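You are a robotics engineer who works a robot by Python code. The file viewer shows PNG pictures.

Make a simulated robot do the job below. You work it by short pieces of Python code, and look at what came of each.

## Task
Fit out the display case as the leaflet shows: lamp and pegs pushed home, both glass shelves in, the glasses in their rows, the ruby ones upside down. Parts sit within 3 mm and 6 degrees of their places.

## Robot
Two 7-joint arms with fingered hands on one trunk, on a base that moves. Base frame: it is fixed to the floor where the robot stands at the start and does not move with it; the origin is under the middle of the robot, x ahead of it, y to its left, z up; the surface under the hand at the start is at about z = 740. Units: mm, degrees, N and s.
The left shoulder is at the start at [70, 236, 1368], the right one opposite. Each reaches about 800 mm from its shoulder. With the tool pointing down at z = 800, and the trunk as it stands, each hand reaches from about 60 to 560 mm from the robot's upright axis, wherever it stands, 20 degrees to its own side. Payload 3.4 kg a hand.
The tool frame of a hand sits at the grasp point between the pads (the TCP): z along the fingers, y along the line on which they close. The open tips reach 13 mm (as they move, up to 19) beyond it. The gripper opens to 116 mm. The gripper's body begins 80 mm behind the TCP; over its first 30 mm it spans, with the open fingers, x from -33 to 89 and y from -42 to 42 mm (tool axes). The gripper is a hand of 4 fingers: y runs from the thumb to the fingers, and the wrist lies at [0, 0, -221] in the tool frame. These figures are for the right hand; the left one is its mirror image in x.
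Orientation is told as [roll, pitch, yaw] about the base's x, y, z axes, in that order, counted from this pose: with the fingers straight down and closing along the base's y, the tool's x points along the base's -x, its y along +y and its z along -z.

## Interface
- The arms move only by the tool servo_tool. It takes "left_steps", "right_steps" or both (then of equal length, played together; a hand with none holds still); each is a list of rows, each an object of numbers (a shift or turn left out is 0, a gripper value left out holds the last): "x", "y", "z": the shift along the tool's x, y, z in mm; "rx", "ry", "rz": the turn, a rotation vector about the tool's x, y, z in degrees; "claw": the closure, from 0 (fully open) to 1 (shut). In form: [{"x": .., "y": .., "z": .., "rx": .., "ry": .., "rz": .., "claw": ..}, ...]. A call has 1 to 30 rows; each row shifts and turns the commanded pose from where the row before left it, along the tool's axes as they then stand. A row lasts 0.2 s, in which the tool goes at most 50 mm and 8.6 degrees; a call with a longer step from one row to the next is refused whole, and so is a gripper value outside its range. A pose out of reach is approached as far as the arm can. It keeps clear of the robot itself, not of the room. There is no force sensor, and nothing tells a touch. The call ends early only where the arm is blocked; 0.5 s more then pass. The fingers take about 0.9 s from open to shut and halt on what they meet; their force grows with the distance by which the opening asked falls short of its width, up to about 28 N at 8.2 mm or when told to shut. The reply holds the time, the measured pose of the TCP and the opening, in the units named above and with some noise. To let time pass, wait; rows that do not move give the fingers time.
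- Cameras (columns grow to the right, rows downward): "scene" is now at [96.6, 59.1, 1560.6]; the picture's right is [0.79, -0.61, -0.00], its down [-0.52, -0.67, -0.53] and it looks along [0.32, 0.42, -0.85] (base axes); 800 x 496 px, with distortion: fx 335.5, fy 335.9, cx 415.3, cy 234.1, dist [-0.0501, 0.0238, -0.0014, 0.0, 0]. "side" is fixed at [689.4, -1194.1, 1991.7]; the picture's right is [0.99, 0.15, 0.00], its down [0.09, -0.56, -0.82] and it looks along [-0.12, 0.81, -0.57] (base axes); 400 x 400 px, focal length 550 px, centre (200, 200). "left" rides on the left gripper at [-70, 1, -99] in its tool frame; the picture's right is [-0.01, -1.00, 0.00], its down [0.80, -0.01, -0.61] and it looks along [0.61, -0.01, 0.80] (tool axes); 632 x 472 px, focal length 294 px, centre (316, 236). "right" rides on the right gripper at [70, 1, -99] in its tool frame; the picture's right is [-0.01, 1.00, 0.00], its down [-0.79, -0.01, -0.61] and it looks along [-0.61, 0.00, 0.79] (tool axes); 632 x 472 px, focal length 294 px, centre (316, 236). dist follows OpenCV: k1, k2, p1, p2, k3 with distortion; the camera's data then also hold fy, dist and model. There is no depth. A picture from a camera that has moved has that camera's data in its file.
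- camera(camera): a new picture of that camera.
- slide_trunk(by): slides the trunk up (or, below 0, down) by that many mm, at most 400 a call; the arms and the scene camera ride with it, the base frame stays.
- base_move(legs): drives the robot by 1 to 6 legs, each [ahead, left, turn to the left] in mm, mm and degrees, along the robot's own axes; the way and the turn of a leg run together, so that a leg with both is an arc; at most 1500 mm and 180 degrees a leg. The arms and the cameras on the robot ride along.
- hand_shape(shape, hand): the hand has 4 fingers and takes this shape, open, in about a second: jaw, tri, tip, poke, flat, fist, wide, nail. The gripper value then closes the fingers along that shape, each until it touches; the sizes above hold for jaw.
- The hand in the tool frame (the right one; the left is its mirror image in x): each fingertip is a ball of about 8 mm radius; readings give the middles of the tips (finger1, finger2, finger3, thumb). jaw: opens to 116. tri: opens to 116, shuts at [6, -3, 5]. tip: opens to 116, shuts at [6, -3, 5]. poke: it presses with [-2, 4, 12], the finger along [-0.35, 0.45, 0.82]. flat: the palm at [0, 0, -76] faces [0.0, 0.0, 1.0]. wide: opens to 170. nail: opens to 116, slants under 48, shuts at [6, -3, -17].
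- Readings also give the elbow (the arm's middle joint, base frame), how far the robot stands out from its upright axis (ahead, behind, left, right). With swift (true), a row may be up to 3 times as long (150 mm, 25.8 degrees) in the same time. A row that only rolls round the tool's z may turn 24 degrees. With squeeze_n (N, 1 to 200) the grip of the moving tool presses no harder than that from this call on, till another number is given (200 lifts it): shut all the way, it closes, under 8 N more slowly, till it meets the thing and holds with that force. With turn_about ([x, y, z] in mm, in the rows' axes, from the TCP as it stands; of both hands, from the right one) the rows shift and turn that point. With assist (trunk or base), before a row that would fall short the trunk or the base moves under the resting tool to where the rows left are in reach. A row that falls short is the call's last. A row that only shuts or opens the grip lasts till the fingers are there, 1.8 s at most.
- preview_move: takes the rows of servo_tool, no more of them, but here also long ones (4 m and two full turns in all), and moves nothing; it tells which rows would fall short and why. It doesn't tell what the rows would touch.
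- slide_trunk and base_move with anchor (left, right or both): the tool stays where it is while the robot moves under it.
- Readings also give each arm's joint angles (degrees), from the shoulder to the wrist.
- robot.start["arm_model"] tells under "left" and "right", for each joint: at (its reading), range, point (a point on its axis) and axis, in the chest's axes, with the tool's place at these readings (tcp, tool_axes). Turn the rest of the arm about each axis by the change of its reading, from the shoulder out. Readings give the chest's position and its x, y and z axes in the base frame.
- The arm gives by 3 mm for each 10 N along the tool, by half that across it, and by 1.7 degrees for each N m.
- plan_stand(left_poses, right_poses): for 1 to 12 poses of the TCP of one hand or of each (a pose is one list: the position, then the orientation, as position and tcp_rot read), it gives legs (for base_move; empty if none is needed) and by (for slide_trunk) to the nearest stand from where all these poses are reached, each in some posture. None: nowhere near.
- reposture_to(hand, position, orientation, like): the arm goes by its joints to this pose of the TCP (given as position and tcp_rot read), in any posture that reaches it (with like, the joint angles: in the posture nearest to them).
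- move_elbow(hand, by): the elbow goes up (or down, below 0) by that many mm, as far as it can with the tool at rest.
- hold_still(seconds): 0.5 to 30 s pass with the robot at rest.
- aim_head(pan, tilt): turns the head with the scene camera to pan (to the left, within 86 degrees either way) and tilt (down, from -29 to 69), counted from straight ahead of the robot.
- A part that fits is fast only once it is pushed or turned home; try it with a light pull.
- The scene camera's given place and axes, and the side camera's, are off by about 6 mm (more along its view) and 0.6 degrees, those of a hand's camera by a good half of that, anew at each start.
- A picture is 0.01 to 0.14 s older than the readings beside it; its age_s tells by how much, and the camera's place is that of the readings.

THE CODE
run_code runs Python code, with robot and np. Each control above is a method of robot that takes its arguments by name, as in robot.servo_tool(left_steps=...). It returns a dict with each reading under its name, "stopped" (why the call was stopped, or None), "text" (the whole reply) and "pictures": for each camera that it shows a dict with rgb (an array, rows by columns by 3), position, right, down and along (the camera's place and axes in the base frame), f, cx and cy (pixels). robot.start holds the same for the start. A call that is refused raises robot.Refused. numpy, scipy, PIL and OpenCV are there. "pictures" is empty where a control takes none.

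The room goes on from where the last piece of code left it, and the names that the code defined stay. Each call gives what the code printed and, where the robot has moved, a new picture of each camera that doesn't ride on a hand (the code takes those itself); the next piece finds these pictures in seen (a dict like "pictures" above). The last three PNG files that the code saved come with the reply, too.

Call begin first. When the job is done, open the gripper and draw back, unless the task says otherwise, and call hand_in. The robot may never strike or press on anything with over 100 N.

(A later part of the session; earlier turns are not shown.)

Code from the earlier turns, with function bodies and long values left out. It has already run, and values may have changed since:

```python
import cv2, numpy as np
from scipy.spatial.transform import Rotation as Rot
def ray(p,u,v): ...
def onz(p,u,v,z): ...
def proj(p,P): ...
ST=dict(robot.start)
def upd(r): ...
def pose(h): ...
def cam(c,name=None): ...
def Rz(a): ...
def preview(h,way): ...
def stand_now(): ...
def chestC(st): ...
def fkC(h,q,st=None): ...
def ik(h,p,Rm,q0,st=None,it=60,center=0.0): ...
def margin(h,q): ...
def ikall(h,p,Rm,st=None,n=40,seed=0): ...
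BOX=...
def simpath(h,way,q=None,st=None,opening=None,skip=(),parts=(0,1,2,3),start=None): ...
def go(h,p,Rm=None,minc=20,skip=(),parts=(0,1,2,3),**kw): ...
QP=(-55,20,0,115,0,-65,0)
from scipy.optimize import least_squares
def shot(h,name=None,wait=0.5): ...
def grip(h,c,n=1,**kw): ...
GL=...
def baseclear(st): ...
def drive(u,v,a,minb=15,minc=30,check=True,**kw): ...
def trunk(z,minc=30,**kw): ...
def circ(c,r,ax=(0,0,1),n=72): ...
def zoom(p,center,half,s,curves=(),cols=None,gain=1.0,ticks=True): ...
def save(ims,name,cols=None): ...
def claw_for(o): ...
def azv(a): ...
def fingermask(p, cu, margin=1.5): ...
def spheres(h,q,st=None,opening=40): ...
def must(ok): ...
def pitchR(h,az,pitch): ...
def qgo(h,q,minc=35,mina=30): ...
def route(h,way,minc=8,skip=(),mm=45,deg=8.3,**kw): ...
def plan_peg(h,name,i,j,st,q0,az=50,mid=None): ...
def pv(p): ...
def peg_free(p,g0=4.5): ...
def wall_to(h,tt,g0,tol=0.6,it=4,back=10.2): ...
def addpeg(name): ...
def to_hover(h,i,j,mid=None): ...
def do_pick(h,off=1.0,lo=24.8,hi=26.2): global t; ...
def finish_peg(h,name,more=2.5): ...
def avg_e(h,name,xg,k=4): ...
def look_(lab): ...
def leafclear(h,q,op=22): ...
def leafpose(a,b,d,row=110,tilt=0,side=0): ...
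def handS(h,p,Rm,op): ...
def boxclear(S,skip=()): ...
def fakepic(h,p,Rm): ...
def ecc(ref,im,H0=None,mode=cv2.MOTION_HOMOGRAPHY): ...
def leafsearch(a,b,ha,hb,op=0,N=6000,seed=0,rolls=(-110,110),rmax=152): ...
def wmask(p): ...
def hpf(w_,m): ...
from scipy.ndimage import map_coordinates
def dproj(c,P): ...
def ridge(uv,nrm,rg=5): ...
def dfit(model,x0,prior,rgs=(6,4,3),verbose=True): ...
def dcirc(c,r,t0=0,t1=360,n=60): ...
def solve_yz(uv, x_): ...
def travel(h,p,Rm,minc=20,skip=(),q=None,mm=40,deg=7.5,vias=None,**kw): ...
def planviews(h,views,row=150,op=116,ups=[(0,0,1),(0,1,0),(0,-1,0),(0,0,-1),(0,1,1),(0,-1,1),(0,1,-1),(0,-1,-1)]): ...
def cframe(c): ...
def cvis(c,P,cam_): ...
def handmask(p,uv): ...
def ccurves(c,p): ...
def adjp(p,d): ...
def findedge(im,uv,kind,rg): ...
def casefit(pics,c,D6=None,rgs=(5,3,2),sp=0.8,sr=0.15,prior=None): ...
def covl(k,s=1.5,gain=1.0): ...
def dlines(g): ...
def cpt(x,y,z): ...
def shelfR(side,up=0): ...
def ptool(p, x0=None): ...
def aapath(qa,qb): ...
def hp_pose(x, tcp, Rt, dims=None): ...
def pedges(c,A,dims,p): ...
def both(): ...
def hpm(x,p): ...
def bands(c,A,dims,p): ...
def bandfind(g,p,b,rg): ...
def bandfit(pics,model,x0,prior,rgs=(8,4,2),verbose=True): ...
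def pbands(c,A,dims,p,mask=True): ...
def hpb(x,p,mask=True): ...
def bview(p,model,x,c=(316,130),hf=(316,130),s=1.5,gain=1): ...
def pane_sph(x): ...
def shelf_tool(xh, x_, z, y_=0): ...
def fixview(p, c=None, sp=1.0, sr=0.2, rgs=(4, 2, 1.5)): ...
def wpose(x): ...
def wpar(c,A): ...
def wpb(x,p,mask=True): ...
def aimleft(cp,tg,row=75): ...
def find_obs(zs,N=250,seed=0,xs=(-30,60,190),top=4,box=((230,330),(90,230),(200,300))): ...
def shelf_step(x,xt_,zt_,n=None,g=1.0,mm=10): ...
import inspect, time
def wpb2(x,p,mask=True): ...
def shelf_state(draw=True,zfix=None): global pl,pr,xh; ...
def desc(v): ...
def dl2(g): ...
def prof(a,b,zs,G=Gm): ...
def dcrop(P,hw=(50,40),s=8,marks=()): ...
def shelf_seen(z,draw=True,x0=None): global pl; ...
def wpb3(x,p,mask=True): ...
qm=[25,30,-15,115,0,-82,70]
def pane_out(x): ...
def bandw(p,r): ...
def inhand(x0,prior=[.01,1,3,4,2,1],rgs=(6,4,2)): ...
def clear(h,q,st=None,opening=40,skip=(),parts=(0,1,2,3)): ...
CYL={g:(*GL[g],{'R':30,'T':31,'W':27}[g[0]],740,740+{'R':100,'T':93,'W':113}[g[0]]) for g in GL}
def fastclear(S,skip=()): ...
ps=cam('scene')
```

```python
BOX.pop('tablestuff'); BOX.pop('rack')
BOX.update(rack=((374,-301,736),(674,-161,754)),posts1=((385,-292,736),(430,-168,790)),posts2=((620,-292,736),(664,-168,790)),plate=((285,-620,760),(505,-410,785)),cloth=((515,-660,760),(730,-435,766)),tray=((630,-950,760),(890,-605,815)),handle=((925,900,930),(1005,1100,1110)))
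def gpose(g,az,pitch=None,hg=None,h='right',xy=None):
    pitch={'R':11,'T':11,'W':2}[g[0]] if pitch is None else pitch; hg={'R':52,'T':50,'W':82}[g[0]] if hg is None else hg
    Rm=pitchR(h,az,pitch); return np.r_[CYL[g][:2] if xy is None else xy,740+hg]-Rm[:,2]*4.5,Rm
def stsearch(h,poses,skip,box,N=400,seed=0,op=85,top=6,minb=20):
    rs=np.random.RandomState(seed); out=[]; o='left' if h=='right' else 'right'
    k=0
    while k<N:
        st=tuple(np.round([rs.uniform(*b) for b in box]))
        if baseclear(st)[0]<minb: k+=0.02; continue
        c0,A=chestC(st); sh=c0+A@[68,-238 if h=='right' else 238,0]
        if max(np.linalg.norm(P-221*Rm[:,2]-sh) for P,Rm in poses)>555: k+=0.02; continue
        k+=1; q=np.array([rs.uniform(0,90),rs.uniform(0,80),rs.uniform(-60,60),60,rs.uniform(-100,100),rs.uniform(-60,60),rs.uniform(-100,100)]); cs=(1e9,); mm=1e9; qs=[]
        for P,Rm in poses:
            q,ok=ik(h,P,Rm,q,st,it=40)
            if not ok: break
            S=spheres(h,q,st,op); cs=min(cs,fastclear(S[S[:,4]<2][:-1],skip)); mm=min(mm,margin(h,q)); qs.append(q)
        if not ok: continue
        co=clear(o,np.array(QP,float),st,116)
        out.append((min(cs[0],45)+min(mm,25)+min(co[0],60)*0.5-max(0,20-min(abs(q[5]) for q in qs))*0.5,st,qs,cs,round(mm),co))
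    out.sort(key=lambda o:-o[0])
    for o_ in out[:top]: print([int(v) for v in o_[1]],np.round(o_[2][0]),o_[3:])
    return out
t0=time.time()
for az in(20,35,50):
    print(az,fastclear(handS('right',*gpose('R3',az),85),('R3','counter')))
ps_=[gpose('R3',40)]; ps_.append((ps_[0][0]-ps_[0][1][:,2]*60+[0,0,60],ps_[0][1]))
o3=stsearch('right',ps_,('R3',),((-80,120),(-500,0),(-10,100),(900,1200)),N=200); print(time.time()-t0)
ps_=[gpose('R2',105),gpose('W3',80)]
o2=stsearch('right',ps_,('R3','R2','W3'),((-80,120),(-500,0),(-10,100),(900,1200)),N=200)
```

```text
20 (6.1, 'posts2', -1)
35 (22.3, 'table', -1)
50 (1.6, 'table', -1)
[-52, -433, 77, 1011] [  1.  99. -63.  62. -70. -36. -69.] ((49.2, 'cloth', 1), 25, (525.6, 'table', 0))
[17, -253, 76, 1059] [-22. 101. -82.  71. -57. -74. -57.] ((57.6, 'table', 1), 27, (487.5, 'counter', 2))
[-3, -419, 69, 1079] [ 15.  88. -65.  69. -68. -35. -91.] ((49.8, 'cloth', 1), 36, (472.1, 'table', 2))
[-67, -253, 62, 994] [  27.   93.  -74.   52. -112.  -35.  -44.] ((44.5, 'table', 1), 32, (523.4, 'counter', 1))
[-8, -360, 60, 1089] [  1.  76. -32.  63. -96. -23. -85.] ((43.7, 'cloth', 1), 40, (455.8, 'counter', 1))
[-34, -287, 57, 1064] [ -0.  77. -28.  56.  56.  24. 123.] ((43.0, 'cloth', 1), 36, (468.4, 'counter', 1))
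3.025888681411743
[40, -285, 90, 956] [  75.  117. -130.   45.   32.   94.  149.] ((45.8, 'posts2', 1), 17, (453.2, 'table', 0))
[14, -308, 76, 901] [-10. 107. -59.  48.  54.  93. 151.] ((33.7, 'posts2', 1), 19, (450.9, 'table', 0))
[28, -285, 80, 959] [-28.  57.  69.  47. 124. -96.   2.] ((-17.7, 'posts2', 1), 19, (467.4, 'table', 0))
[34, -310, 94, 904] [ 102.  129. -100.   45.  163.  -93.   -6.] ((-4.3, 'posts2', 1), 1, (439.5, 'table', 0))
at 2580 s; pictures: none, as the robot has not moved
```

```python
for g,skip in (('R3',()),('R2',('R3',)),('W3',('R3','R2'))):
    print(g,' '.join('%d:%d%s'%(az,c[0],c[1][:6]) for az in range(20,121,10) for c in [fastclear(handS('right',*gpose(g,az),80),skip+(g,'counter'))] if c[0]>0))
for g,az in(('R2',90),('R2',100),('W3',65),('W3',75)):
    print(g,az); P,Rm=gpose(g,az); stsearch('right',[(P,Rm),(P-Rm[:,2]*60+[0,0,30],Rm)],('R3','R2','W3'),((-30,120),(-500,-100),(50,110),(880,1100)),N=200,top=3)
```

```text
R3 20:6posts2 30:23table 40:14table 50:1table
R2 80:15posts2 90:17posts2 100:27posts2 110:32case_r 120:37case_r
W3 60:19posts2 70:51posts2 80:86posts2 90:99wall 100:77wall 110:39wall 120:4wall
R2 90
[1, -435, 89, 936] [  35.  111.  -93.   63. -125.  -65.  -34.] ((45.8, 'posts2', 1), 27, (465.2, 'table', 0))
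[10, -475, 99, 964] [  60.  114. -119.   57. -127.  -66.  -34.] ((45.5, 'posts2', 1), 23, (475.5, 'table', 0))
[-11, -438, 87, 952] [ -18.  108.  -65.   56. -100.  -76.  -38.] ((43.1, 'posts2', 1), 27, (479.4, 'table', 0))
R2 100
[1, -417, 78, 908] [-34. 110. -35.  48.  62.  80. 152.] ((43.5, 'table', 1), 17, (442.3, 'table', 0))
[13, -288, 69, 944] [  18.   98.  -59.   54. -152.  -77.  -26.] ((43.5, 'table', 1), 12, (461.7, 'counter', 0))
[15, -300, 74, 953] [-52.  70.  50.  54. 163. -75.  -8.] ((33.6, 'table', 1), 1, (468.0, 'table', 0))
W3 65
[-1, -183, 71, 1041] [  30.   90.  -83.   55. -110.  -54.  -51.] ((27.5, 'posts2', 1), 44, (491.7, 'counter', 2))
[-6, -133, 69, 989] [-11. 102. -53.  61.  80.  62. 132.] ((27.2, 'posts2', 1), 33, (490.7, 'counter', 1))
[-6, -287, 80, 1010] [ 15.  94. -68.  56.  78.  49. 128.] ((26.3, 'posts2', 1), 38, (515.1, 'table', 0))
W3 75
[24, -325, 92, 893] [  26.  115.  -91.   62. -102.  -61.  -37.] ((38.3, 'posts2', 1), 21, (442.7, 'table', 0))
[17, -294, 75, 931] [ 22.  97. -55.  59.  47.  44. 147.] ((32.6, 'posts2', 1), 25, (461.5, 'table', 0))
[11, -294, 73, 901] [ -13.  102.  -24.   58. -126.  -46.  -32.] ((30.5, 'posts2', 1), 34, (456.5, 'table', 0))
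at 2580 s; pictures: none, as the robot has not moved
```

```python
def relpose(P,Rm,st_from,st_to):
    A=Rz(st_to[2]-st_from[2]); o0=np.array([st_from[0],st_from[1],st_from[3]]); o1=np.array([st_to[0],st_to[1],st_to[3]]); return o1+A@(np.array(P,float)-o0),A@Rm
stA=(-10,-330,62,1100)
P,Rm=gpose('R3',32); Ppre=P-azv(32)*110+[0,0,130]
qg,ok=ik('right',P,Rm,np.array([20,60,-20,63,-70,-23,-85.]),stA); print(np.round(qg),ok,clear('right',qg,stA,85,('R3',)),baseclear(stA))
for q in ikall('right',Ppre,Rm,stA,n=30): print(np.round(q),round(margin('right',q)),clear('right',q,stA,85),np.round(fkC('right',q,stA)[2][3]))
print(ST['right_joint angles'],stand_now())
```

```text
[ -13.   79.  -26.   68.  -71.  -31. -101.] True (12.8, 'counter', 2) (30, 'counter')
[-10.  14.  65. 112.  53. -47.  58.] 32 (-8.8, 'plate', 0) [ 297. -449.  842.]
[ -22.   20.   60.  112. -126.   37. -111.] 32 (13.2, 'plate', 0) [ 298. -504.  864.]
[  19.    4.   78.  112. -137.   68. -143.] 27 (25.0, 'posts1', 0) [ 318. -317.  846.]
[109.  23. 121. 112. -18. -88. -43.] 26 (60.8, 'case_r', 0) [ 456. -234. 1167.]
[ 50.   2.  95. 112.  26. -84.  13.] 25 (67.4, 'case_r', 0) [ 363. -215.  923.]
[ 34.   2.  86. 112.  36. -76.  26.] 25 (31.2, 'posts1', 0) [ 337. -262.  875.]
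[ -41.   31.   57.  112. -131.   22.  -87.] 25 (71.6, 'plate', 0) [ 311. -574.  923.]
[ 16. 123. -76. 112. -52. -49. -96.] 24 (104.7, 'R3', 3) [ 436. -518. 1221.]
[ 91.  13. 115. 112.  -4. -92. -24.] 23 (18.4, 'case_r', 0) [ 432. -191. 1091.]
[  5. 124. -71. 112. 129.  54.  88.] 23 (104.7, 'R3', 3) [ 444. -494. 1232.]
[  78.  125. -109.  112.  -51.  -25. -128.] 22 (104.7, 'R3', 3) [ 383. -609. 1118.]
[-48.  35.  56. 112.  41. -18. 106.] 18 (96.6, 'plate', 0) [ 318. -591.  948.]
[-18. 130. -62. 112. 135.  64.  99.] 17 (104.7, 'R3', 3) [ 459. -431. 1247.]
[128.  34. 124. 112. 149.  81. 121.] 15 (104.7, 'R3', 3) [ 467. -302. 1220.]
[ 121.  140. -123.  112.   20.  -13.  135.] 7 (104.8, 'R3', 3) [ 331. -609.  986.]
[-41. 141. -57. 112. -36. -76. -67.] 6 (104.7, 'R3', 3) [ 468. -344. 1237.]
[ -59.   40.   57.  112. -160.   13.  -45.] 4 (104.8, 'R3', 3) [ 331. -609.  986.]
[ 106.  133. -120.  112.  -23.  -14. -171.] 1 (104.7, 'R3', 3) [ 351. -620. 1041.]
[ 111.  135. -121.  112.   -9.  -12.  171.] 1 (104.7, 'R3', 3) [ 343. -618. 1022.]
[-11.9, -4.1, 1.6, 91.7, -8.8, 23.5, 5.9] (np.float64(-427.95131386257106), np.float64(318.7380318746089), np.float64(0.20000000000000284), 1434.9)
at 2580 s; pictures: none, as the robot has not moved
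```

```python
def swivels(h,P,Rm,st,op=85,skip=(),n=40):
    o=[]
    for q in ikall(h,P,Rm,st,n=n):
        e=fkC(h,q,st)[2][3]; S=spheres(h,q,st,op); o.append((q,round(margin(h,q)),fastclear(S[S[:,4]<2][:-1],skip),np.round(e)))
    o=[k for k in o if k[1]>15 and k[2][0]>25]; o.sort(key=lambda k:k[3][2])
    for k in o: print('  ',np.round(k[0]),k[1:])
    return o
for stA in((-15,-330,50,1130),(-10,-300,55,1150)):
    P,Rm=gpose('R3',32); print(stA,baseclear(stA)); swivels('right',P,Rm,stA); print(' pre'); swivels('right',P-azv(32)*75,Rm,stA)
```

```text
(-15, -330, 50, 1130) (19, 'counter')
   [ 21.  24.  31.  50.  90. -21.   3.] (47, (34.0, 'table', 1), array([ 378., -422.,  911.]))
   [ 18.  30.  19.  50. 108. -15.   0.] (48, (34.8, 'table', 1), array([ 385., -447.,  918.]))
   [ 34.  12.  62.  50.  62. -36.  -4.] (35, (35.2, 'table', 1), array([ 377., -360.,  921.]))
   [ 44.   9.  82.  50.  47. -44. -13.] (32, (38.4, 'table', 1), array([ 387., -329.,  943.]))
   [  17.   46.  -14.   50. -147.   -9.  -73.] (17, (39.8, 'table', 1), array([ 413., -488.,  953.]))
   [ 18.  47. -16.  50.  40.   9. 103.] (48, (40.2, 'table', 1), array([ 415., -489.,  955.]))
   [ 20.  51. -27.  50.  62.  12.  90.] (48, (42.1, 'table', 1), array([ 424., -494.,  968.]))
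   [ 58.  10. 107.  50.  28. -51. -26.] (33, (43.8, 'posts2', 1), array([ 409., -307.,  982.]))
   [ 27.  57. -46.  50.  83.  18.  83.] (48, (45.0, 'table', 1), array([ 438., -496.,  989.]))
   [ 36.  60. -65.  50. -85. -23. -98.] (48, (47.5, 'table', 1), array([ 449., -493., 1007.]))
   [ 42.  61. -77.  50. 100.  26.  83.] (48, (48.9, 'table', 1), array([ 455., -489., 1017.]))
   [ 54.  61. -99.  50. -70. -31. -94.] (48, (51.3, 'table', 1), array([ 464., -479., 1033.]))
   [  62.   60. -114.   50.  -64.  -35.  -91.] (33, (52.7, 'table', 1), array([ 470., -469., 1044.]))
 pre
   [ 38.  -3.  85.  75.  45. -56.  -6.] (20, (30.3, 'plate', 1), array([ 332., -303.,  916.]))
   [-9. 40. 11. 75. 39.  2. 94.] (57, (27.9, 'plate', 1), array([ 348., -548.,  923.]))
   [-10.  45.   6.  75.  80.   6.  59.] (56, (31.6, 'cloth', 1), array([ 359., -558.,  937.]))
   [ -10.   45.    6.   75. -100.   -6. -121.] (51, (31.6, 'cloth', 1), array([ 359., -558.,  937.]))
   [ 60.   0. 113.  75.  25. -67. -25.] (23, (44.3, 'table', 1), array([ 381., -268.,  984.]))
   [   5.   71.  -41.   75.  -71.  -30. -115.] (57, (44.2, 'cloth', 1), array([ 425., -566., 1025.]))
   [ 14.  73. -53.  75. 112.  33.  67.] (52, (45.7, 'cloth', 1), array([ 434., -561., 1037.]))
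   [ 34.  76. -80.  75. 116.  38.  71.] (48, (48.3, 'cloth', 1), array([ 446., -550., 1054.]))
   [  49.   76.  -99.   75.  -61.  -41. -107.] (48, (49.8, 'cloth', 1), array([ 454., -542., 1064.]))
   [  62.   75. -115.   75.  -59.  -43. -105.] (32, (51.1, 'cloth', 1), array([ 460., -533., 1073.]))
(-10, -300, 55, 1150) (19, 'counter')
   [ 21.  19.  58.  51.  78. -35.  -4.] (42, (35.4, 'table', 1), array([ 377., -358.,  922.]))
   [ 12.  27.  40.  51. 101. -24.  -4.] (49, (35.6, 'table', 1), array([ 379., -401.,  924.]))
   [  8.  32.  29.  51. 120. -19. -10.] (44, (36.7, 'table', 1), array([ 385., -424.,  931.]))
   [  4.  40.  14.  51. -22.  13. 149.] (23, (39.2, 'table', 1), array([ 397., -450.,  948.]))
   [ 40.  14.  91.  51.  48. -50. -15.] (37, (39.8, 'table', 1), array([ 398., -296.,  953.]))
   [  3.  52.  -9.  51.  43.  15. 106.] (49, (43.7, 'table', 1), array([ 420., -470.,  980.]))
   [ 56.  18. 118.  51.  24. -58. -29.] (29, (42.2, 'posts2', 1), array([ 429., -276.,  998.]))
   [  6.  58. -23.  51.  66.  20.  96.] (49, (46.4, 'table', 1), array([ 433., -474.,  999.]))
   [   9.   61.  -32.   51. -106.  -23.  -87.] (49, (47.7, 'table', 1), array([ 440., -473., 1009.]))
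   [ 12.  63. -39.  51.  81.  25.  92.] (49, (48.8, 'table', 1), array([ 446., -472., 1016.]))
   [ 20.  66. -55.  51.  90.  29.  91.] (49, (50.7, 'table', 1), array([ 455., -467., 1030.]))
   [ 35.  68. -82.  51. 102.  35.  92.] (49, (53.2, 'table', 1), array([ 467., -456., 1047.]))
   [  53.   67. -113.   51.  -66.  -41.  -85.] (34, (55.5, 'table', 1), array([ 479., -438., 1064.]))
 pre
   [-16.  31.  30.  74. 131. -11.  -9.] (33, (26.2, 'plate', 1), array([ 327., -497.,  924.]))
   [ 36.   3.  95.  74.  47. -62. -10.] (26, (36.3, 'table', 1), array([ 349., -274.,  928.]))
   [-20.  37.  23.  74.  -2.   8. 134.] (38, (32.7, 'plate', 1), array([ 341., -517.,  943.]))
   [-23.  43.  17.  74.  40.  10. 100.] (43, (35.4, 'cloth', 1), array([ 355., -530.,  961.]))
   [ 59.  11. 123.  74.  22. -75. -29.] (24, (46.7, 'table', 1), array([ 412., -243., 1001.]))
   [-27.  59.   1.  74.  83.  23.  76.] (39, (42.2, 'cloth', 1), array([ 395., -543., 1011.]))
   [ -20.   73.  -24.   74.  -79.  -36. -103.] (46, (48.6, 'cloth', 1), array([ 433., -531., 1055.]))
   [  8.  80. -62.  74. 111.  44.  81.] (53, (52.4, 'cloth', 1), array([ 455., -511., 1080.]))
   [ 21.  81. -78.  74. 113.  46.  82.] (51, (53.2, 'cloth', 1), array([ 460., -505., 1086.]))
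   [  51.   80. -114.   74.  -62.  -50.  -95.] (33, (55.0, 'cloth', 1), array([ 470., -490., 1096.]))
at 2580 s; pictures: none, as the robot has not moved
```

```python
stA=(-20,-310,52,1140); P,Rm=gpose('R3',32); Ppre=P-azv(32)*75
grip('right',claw_for(90))
s=stand_now(); P1,R1_=relpose(Ppre,Rm,stA,s)
must(route('right',[(P1,R1_)],mm=35,deg=7)); print(np.round(ST['right_joint angles']),pose('right')[0])
trunk(1300)
must(drive(-400,-310,0)); must(drive(-400,-310,52)); must(drive(-100,-325,52))
p=shot('right'); print(pose('right')[0],np.round(ST['right_joint angles']))
upd(robot.aim_head(pan=-50,tilt=40))
save([zoom(p,(316,236),(316,236),2.5,[circ((*CYL[g][:2],838),18) for g in('R3','R2')])],'a.png')
```

```text
[-15.  46.  10.  73.  52.   8.  88.] [  83.41 -307.17 1087.4 ]
chest 1300.5
base [-411.9  -317.87   -1.8 ]
base [-397.18 -312.68   51.8 ]
base [ -98.03 -328.76   52.  ]
[ 706.03 -310.39  951.4 ] [-15.  45.  10.  73.  52.   8.  88.]
at 2600 s; pictures: scene, side, a.png
```

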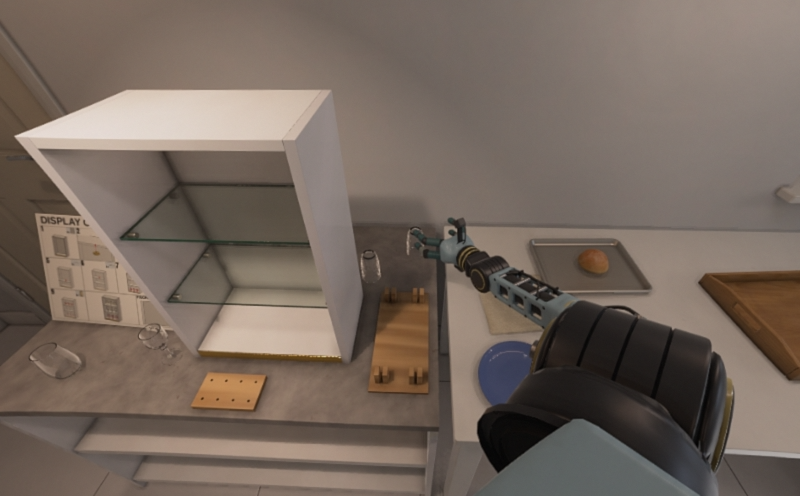

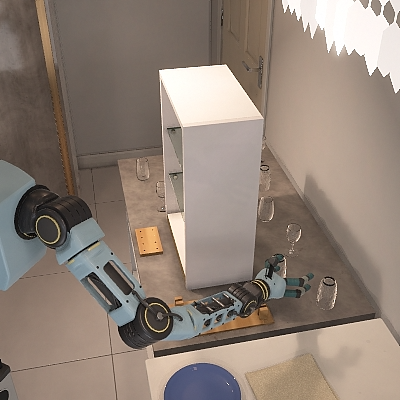

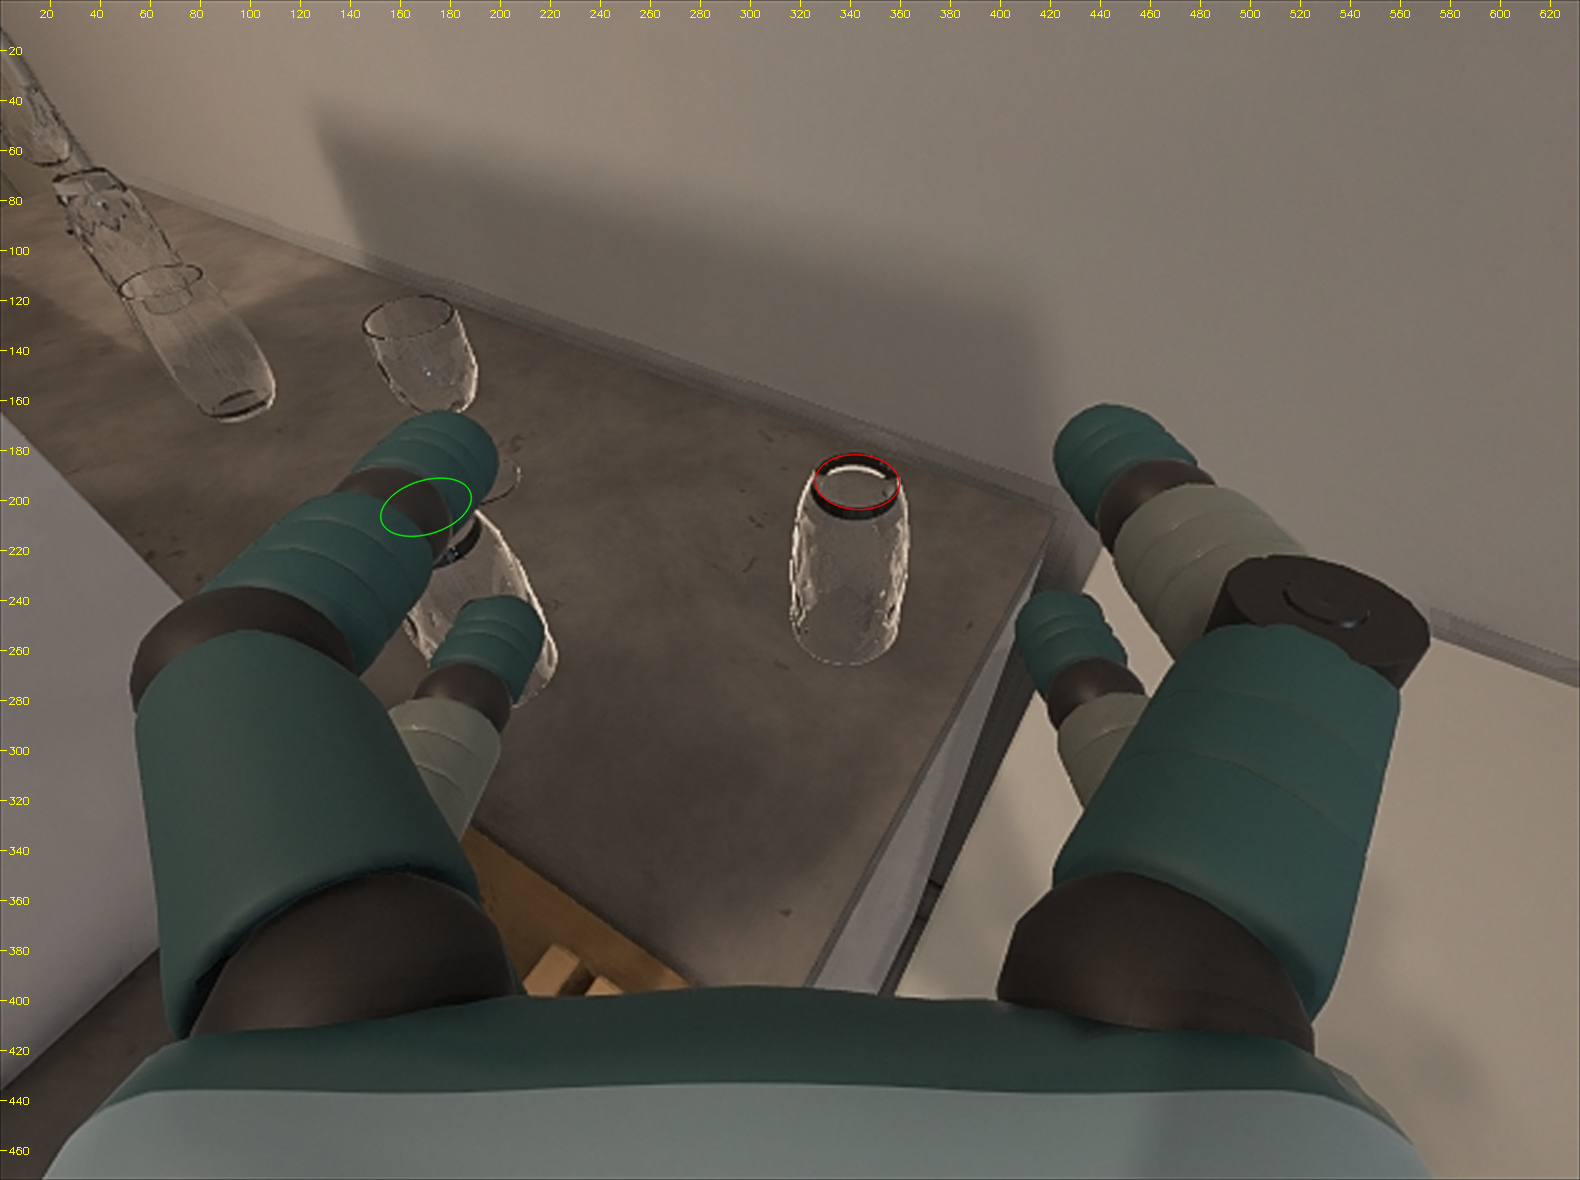

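```python
V3=[p]
must(drive(-22,-310,52,minb=12)); p=shot('right'); V3.append(p); print(pose('right')[0])
trunk(1230); V3.append(shot('right')); print(pose('right')[0])
trunk(1175); V3.append(shot('right')); print(pose('right')[0],clear('right',ST['right_joint angles'],None,90))
c=np.r_[CYL['R3'][:2],790]
save([zoom(p,c,(60,80),5.5,[circ((*c[:2],838),18)[::6][k:k+1] for k in range(0)]) for p in V3[1:]],'a.png',3)
```

```text
base [ -23.79 -304.77   51.6 ]
[ 781.48 -292.75  949.8 ]
chest 1231.1
[ 782.21 -291.96  883.4 ]
NOT SLID (29.3, 'table', 2)
[ 782.25 -291.86  883.4 ] (61.4, 'R3', 3)
at 2605 s; pictures: scene, side, a.png
```

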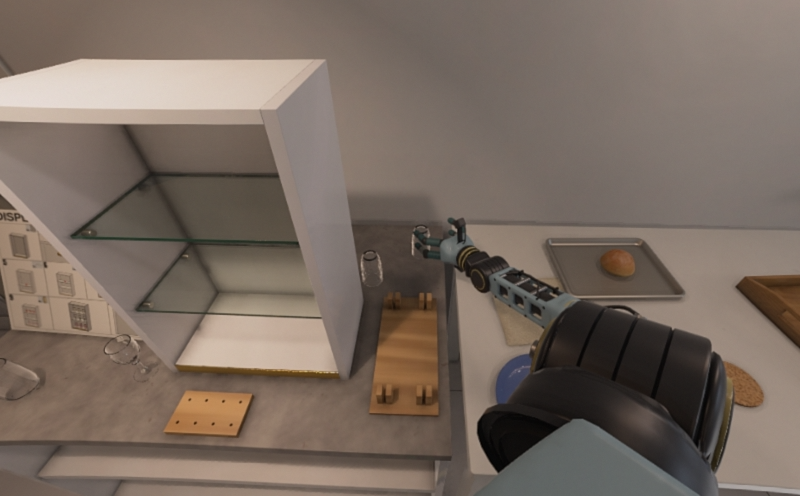

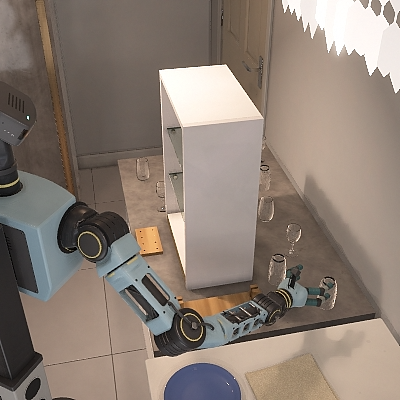

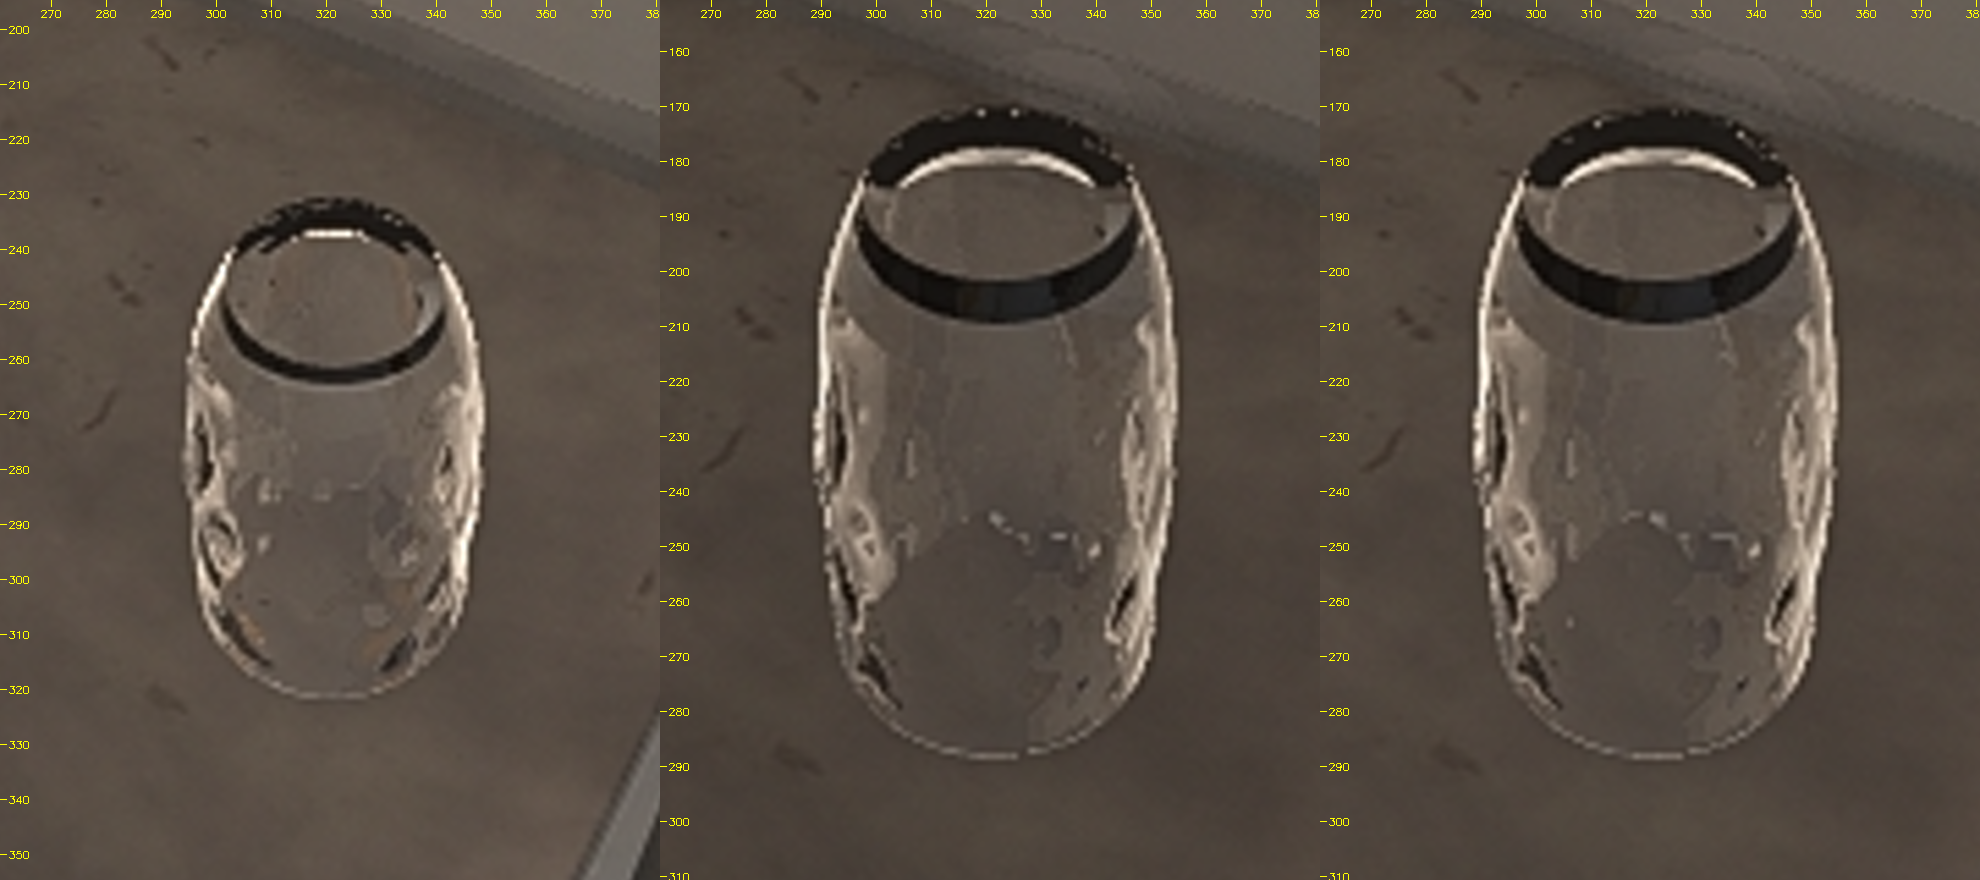

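```python
V3=V3[:3]; trunk(1178,minc=20); V3.append(shot('right')); print(pose('right')[0])
from scipy.interpolate import CubicSpline
def gframe(x): # u,v,z of the foot's centre; tilts about u and v (deg)
    return np.array(x[:3],float),Rot.from_rotvec(np.radians([x[3],x[4],0])).as_matrix()
def gring(x,p,z,r,a0=-180,a1=180,n=48):
    o,A=gframe(x); c=A.T@(p['position']-o); f=np.arctan2(c[1],c[0])+np.radians(np.linspace(a0,a1,n))
    return o+np.c_[r*np.cos(f),r*np.sin(f),np.full(n,z)]@A.T
def gsil(x,p,zs,rs,z0,z1,n=24):
    o,A=gframe(x); c=A.T@(p['position']-o); sp=CubicSpline(zs,rs); z=np.linspace(z0,z1,n); r=sp(z); d=np.hypot(c[0],c[1]); cs=(r+sp(z,1)*(c[2]-z))/d; ok=np.abs(cs)<0.9; a=np.arccos(np.clip(cs,-0.95,0.95)); out=[]
    for s in(1,-1):
        f=np.arctan2(c[1],c[0])+s*a; P=o+np.c_[r*np.cos(f),r*np.sin(f),z]@A.T; out.append((P if s>0 else P[::-1],ok if s>0 else ok[::-1]))
    return out
def find2(im,uv,kind,rg):
    # normal points to the right of the curve's direction in the picture; all my curves run so that this is outward
    t_=np.gradient(uv,axis=0); t_/=np.linalg.norm(t_,axis=1)[:,None]+1e-9; nr=np.c_[-t_[:,1],t_[:,0]]
    ss=np.arange(-rg-3,rg+3.01,0.25); v=0
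    for a in(-1,0,1):
        Q=uv[:,None]+ss[None,:,None]*nr[:,None]+a*t_[:,None]; v=v+map_coordinates(im,[Q[...,1],Q[...,0]],order=1,mode='nearest')/3
    s2=ss[12:-12]; w=np.exp(-0.5*(s2/(rg*1.3))**2); g=v[:,15:-9]-v[:,9:-15]
    if kind=='+': sc=g; thr=0.15            # darker inside
    elif kind=='-': sc=-g; thr=0.15
    elif kind=='e': sc=np.abs(g); thr=0.1
    elif kind in'rkb':
        c=v[:,12:-12]; a_,b_=v[:,20:-4]-c,v[:,4:-20]-c; dk=np.minimum(a_,b_); br=np.minimum(-a_,-b_); sc={'k':dk,'b':br,'r':np.maximum(dk,br)}[kind]; thr=0.05
    else:                                    # outermost edge
        ga=np.abs(g); out=np.maximum.accumulate(ga[:,::-1],axis=1)[:,::-1]; out=np.c_[out[:,6:],np.zeros((len(ga),6))]; sc=np.minimum(ga,0.25)+0.1*ga-1.3*np.minimum(out,0.25); thr=0.04
    k=(sc*w).argmax(1); ok=(sc[np.arange(len(k)),k]>thr)&(k>0)&(k<len(s2)-1)
    return ok,uv+s2[k][:,None]*nr,nr
def gimg(p): return np.log(cv2.GaussianBlur(p['rgb'].astype(np.float32).mean(2),(0,0),0.5)+12)
def cfit(pics,model,x0,prior,rgs=(6,3,2),verbose=True):
    x=np.array(x0,float); x0=x.copy(); G=[gimg(p) for p in pics]
    for rg in rgs:
        dat=[]
        for p,g in zip(pics,G):
            dd=[]
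            for cu,kind,m,w in model(x,p):
                uv=proj(p,cu); ok,e,nr=find2(g,uv,kind,rg); ok&=m&fingermask(p,cu,1.5)&(uv[:,0]>4)&(uv[:,0]<627)&(uv[:,1]>4); dd.append((ok,e,nr,w))
            dat.append(dd)
        def res(x): return [[((proj(p,c[0])-e)*nr).sum(1)[ok]*w for c,(ok,e,nr,w) in zip(model(x,p),dd)] for p,dd in zip(pics,dat)]
        cat=lambda x:np.concatenate([r for rr in res(x) for r in rr])
        x=x0+least_squares(lambda d:np.r_[cat(x0+d)*0.7,d/np.array(prior)],x-x0,loss='cauchy',f_scale=0.7 if rg>3 else 0.35).x
    r=cat(x); cfit.q=(float((np.abs(r)<0.6).mean()) if len(r) else 0,len(r))
    if verbose: print('cfit',x,'n',[[len(k) for k in rr] for rr in res(x)],'med',np.median(np.abs(r)).round(2),'inl',round(cfit.q[0],2))
    return x
RZ=[0,25,50,75,92]
def rubym(x,p,s=None):
    s=x[5:] if s is None else s; H,rt,zb,rb=s[:4]; rs=s[4:9]; T=lambda n:np.ones(n,bool)
    L=[(gring(x,p,H,rt,115,245,20),'+',T(20),1),(gring(x,p,H,rt,-55,55,20),'-',T(20),1),(gring(x,p,zb,rb,-55,55,20),'+',T(20),1),(gring(x,p,0.3,rs[0]-0.3,-60,60,24),'r',T(24),0.7)]
    return L+[(P,'o',m,0.6) for P,m in gsil(x,p,RZ,rs,4,90)]
def gview(p,model,x,hf=(60,80),s=5,gain=1): 
    o,A=gframe(x); return zoom(p,o+A[:,2]*50,hf,s,[c[0][c[2]] for c in model(x,p) if c[2].any()],ticks=False,gain=gain)
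xr=cfit(V3[1:],rubym,[857,-253,740,0,0,98,18,92,19,27,28.5,28.5,25,19.5],[5,5,.5,.01,.01,3,2,3,2,3,3,3,3,3],rgs=(5,3,2,2))
save([gview(p,rubym,xr,(60,90),5.5) for p in V3[1:]],'a.png',3)
for uv in((440,228),(400,308),(358,397)): print('table edge',np.round(onz(V3[0],*uv,760)))
```

```text
chest 1178.0
[ 783.18 -292.22  829.2 ]
cfit [ 857.2  -253.18  741.31    0.     -0.     97.57   17.65   88.84   16.06   27.19   28.27   27.67   25.32   21.03] n [[18, 20, 20, 23, 24, 24], [20, 20, 20, 20, 24, 24], [12, 12, 20, 20, 24, 24]] med 0.27 inl 0.86
table edge [ 943. -357.  760.]
table edge [ 807. -354.  760.]
table edge [ 708. -354.  760.]
at 2607 s; pictures: scene, side, a.png
```

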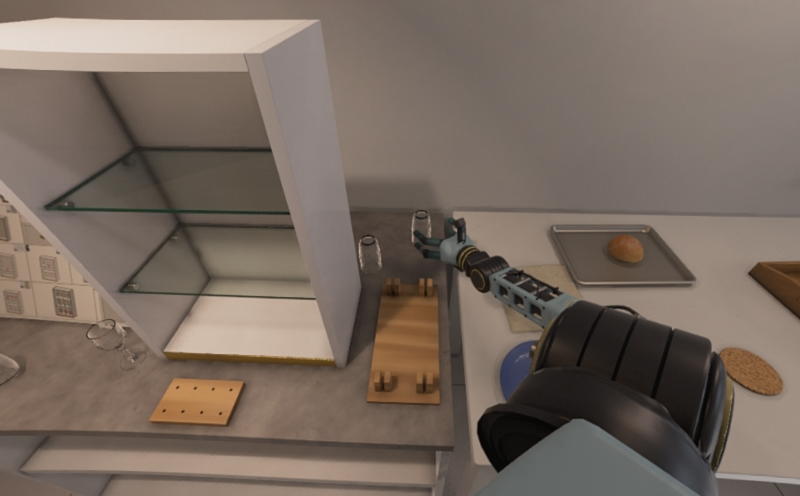

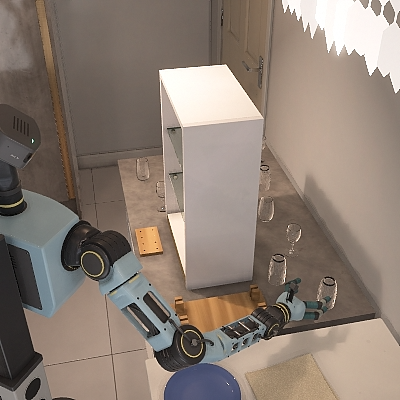

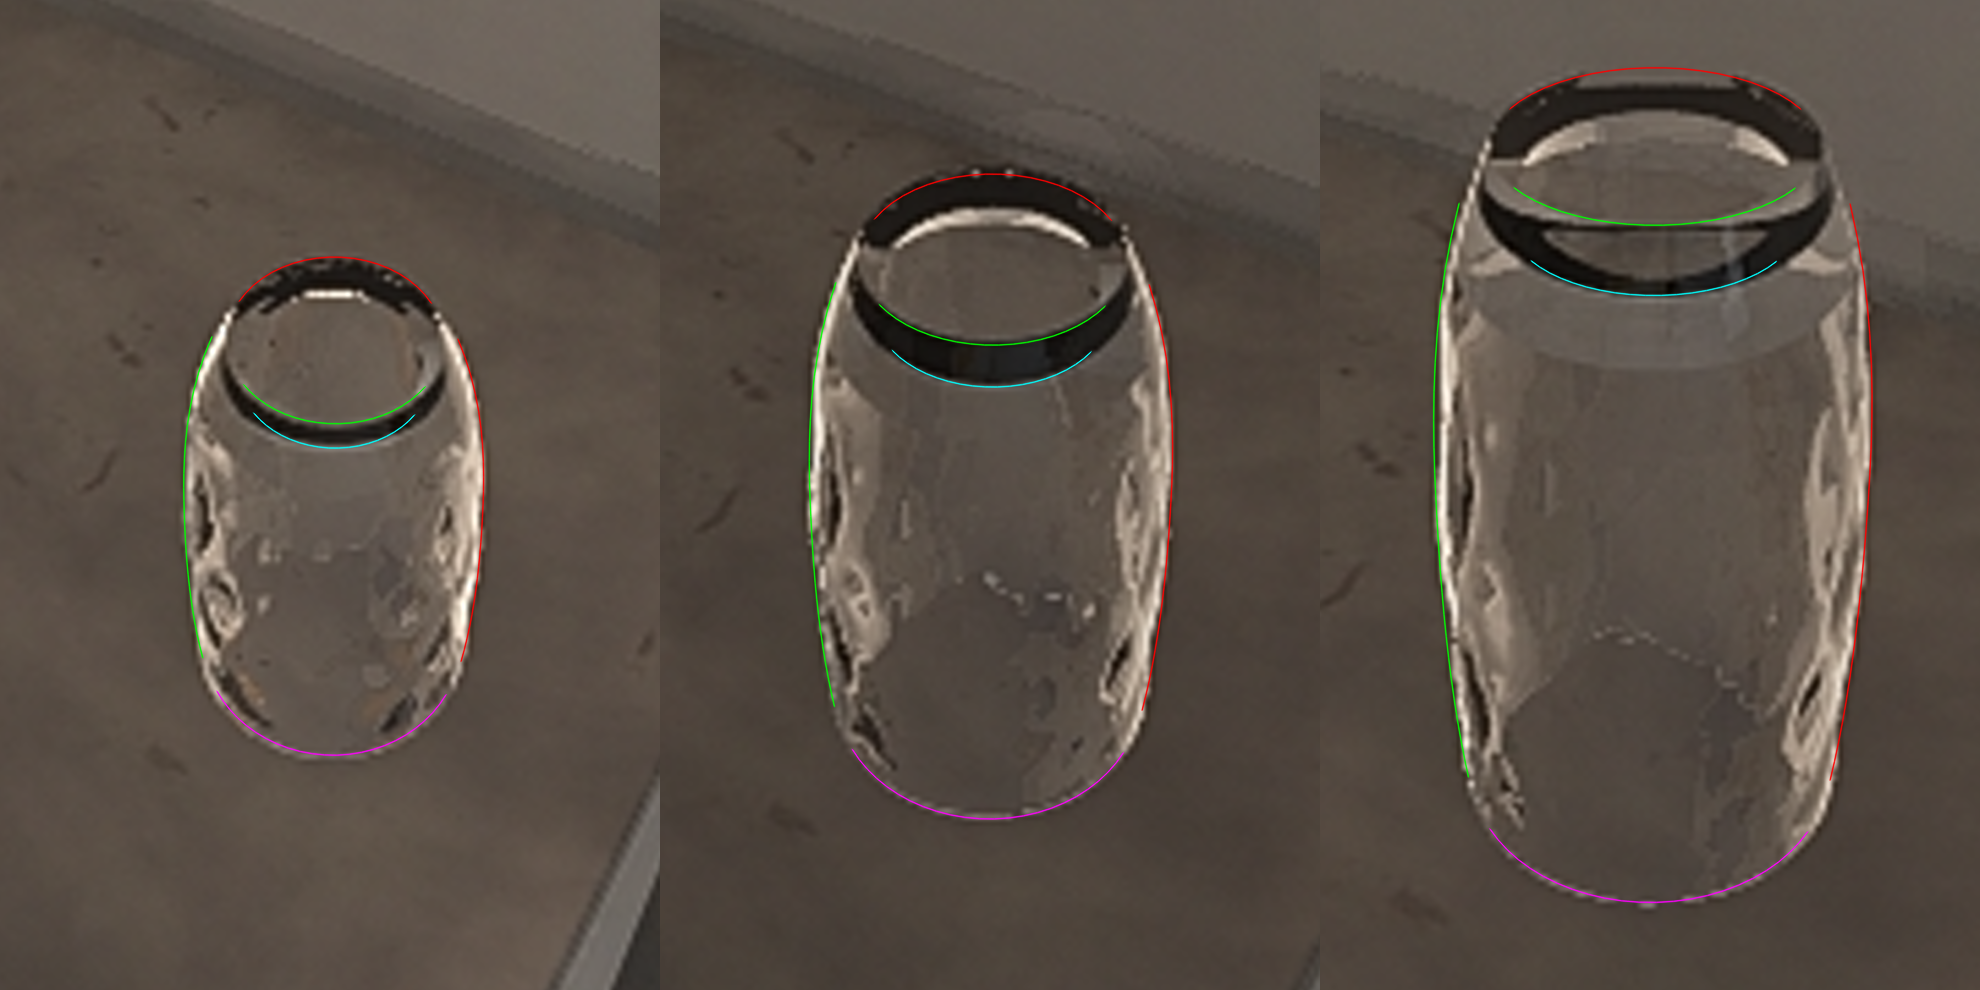

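```python
BOX['table']=((262,-1900,690),(1005,-352,760))
RS=np.array([97.8,17.65,27.2,28.3,27.7,25.3,21.0])
def rubym(x,p):
    s=x[5:] if len(x)>5 else RS; H,rt=s[:2]; rs=s[2:7]; T=lambda n:np.ones(n,bool)
    L=[(gring(x,p,H,rt,110,250,24),'e',T(24),1),(gring(x,p,H,rt,-60,60,20),'-',T(20),0.8),(gring(x,p,0.3,rs[0]-0.3,-60,60,24),'r',T(24),0.7)]
    return L+[(P,'o',m,0.6) for P,m in gsil(x,p,RZ,rs,4,90)]
CYL['R3']=(857.2,-253.2,29,740,839)
trunk(1115,anchor='right'); print(pose('right')[0],np.round(ST['right_joint angles']),clear('right',ST['right_joint angles'],None,90))
grip('right',claw_for(80))
P,Rm=gpose('R3',30,hg=52); way=[(P-azv(30)*35+[0,0,22],Rm),(P,Rm)]
print(simpath('right',way,skip=('R3','counter')),simpath('right',way,skip=('counter',)),preview('right',way))
```

```text
chest 1116.2
[ 783.23 -292.66  829.7 ] [-19.  42.  24.  86.  50.  -6.  84.] (31.2, 'table', 2)
(True, (20.2, 'table', 3), array([ 10.86,  52.3 , -12.64,  54.33,  55.75,   8.76,  92.19]), 52.33035021690059) (True, (11.7, 'R3', 3), array([ 10.86,  52.3 , -12.64,  54.33,  55.75,   8.76,  92.19]), 52.33035021690059) every row is in reach
right fingertips at the last pose, as now bent (base frame): [[931.0, 42.0, 811.0], [926.0, 36.0, 774.0], [851.0, 96.0, 774.0], [856.0, 102.0, 811.0]]
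at 2611 s; pictures: scene, side
```

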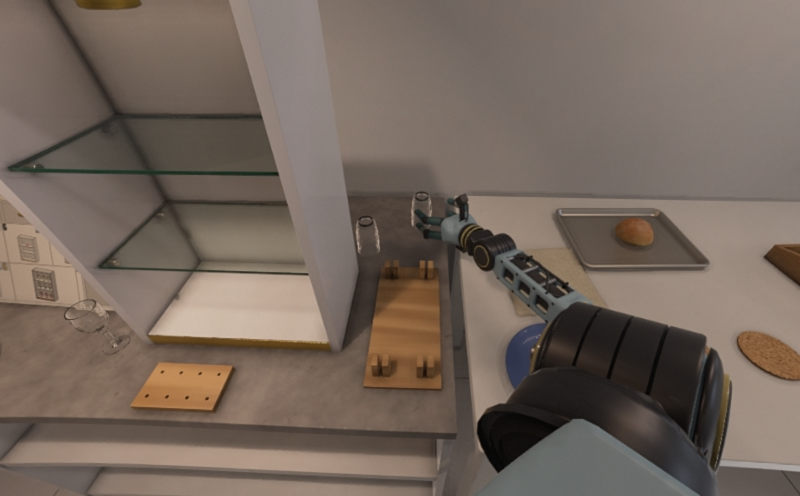

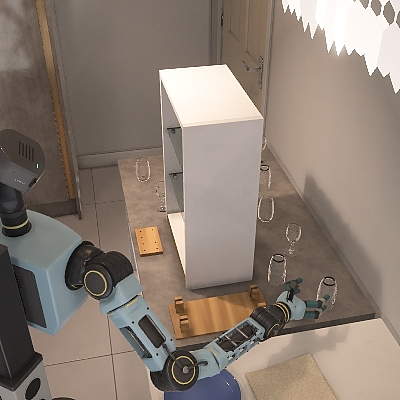

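```python
must(route('right',way[:1],skip=('counter',),mm=8)); p=shot('right'); V3.append(p)
xg=cfit([p],rubym,[857.2,-253.2,740.5,0,0],[3,3,1,.01,.01],rgs=(5,3,2)); print(pose('right')[0],np.round(ST['right_joint angles']))
P,Rm=gpose('R3',30,hg=52,xy=xg[:2]); must(go('right',P,Rm,minc=6,skip=('counter',),mm=8)); p2=shot('right'); V3.append(p2)
xg=cfit([p2],rubym,xg,[3,3,1,.01,.01],rgs=(5,3,2)); print(p2['R'].T@(np.r_[xg[:2],792]-p2['tcp']),np.round(ST['right_joint angles']))
save([gview(k,rubym,xg,(130,170),3.5) for k in(p,p2)],'a.png',2)
```

```text
cfit [ 857.49 -252.75  740.41    0.     -0.  ] n [[16, 10, 21, 24, 24]] med 0.21 inl 0.84
[ 822.33 -274.09  814.9 ] [-6. 45. 13. 72. 52. -2. 84.]
right at [ 852.77 -252.96  793.8 ] err [ 0.89 -2.   -0.94] [ 0.07 -0.08  0.6 ] open 82.2
cfit [ 856.95 -252.4   740.04    0.     -0.  ] n [[14, 7, 23, 24, 24]] med 0.3 inl 0.77
[-2.17  0.96  3.81] [10. 51. -9. 55. 55.  7. 90.]
at 2616 s; pictures: scene, side, a.png
```

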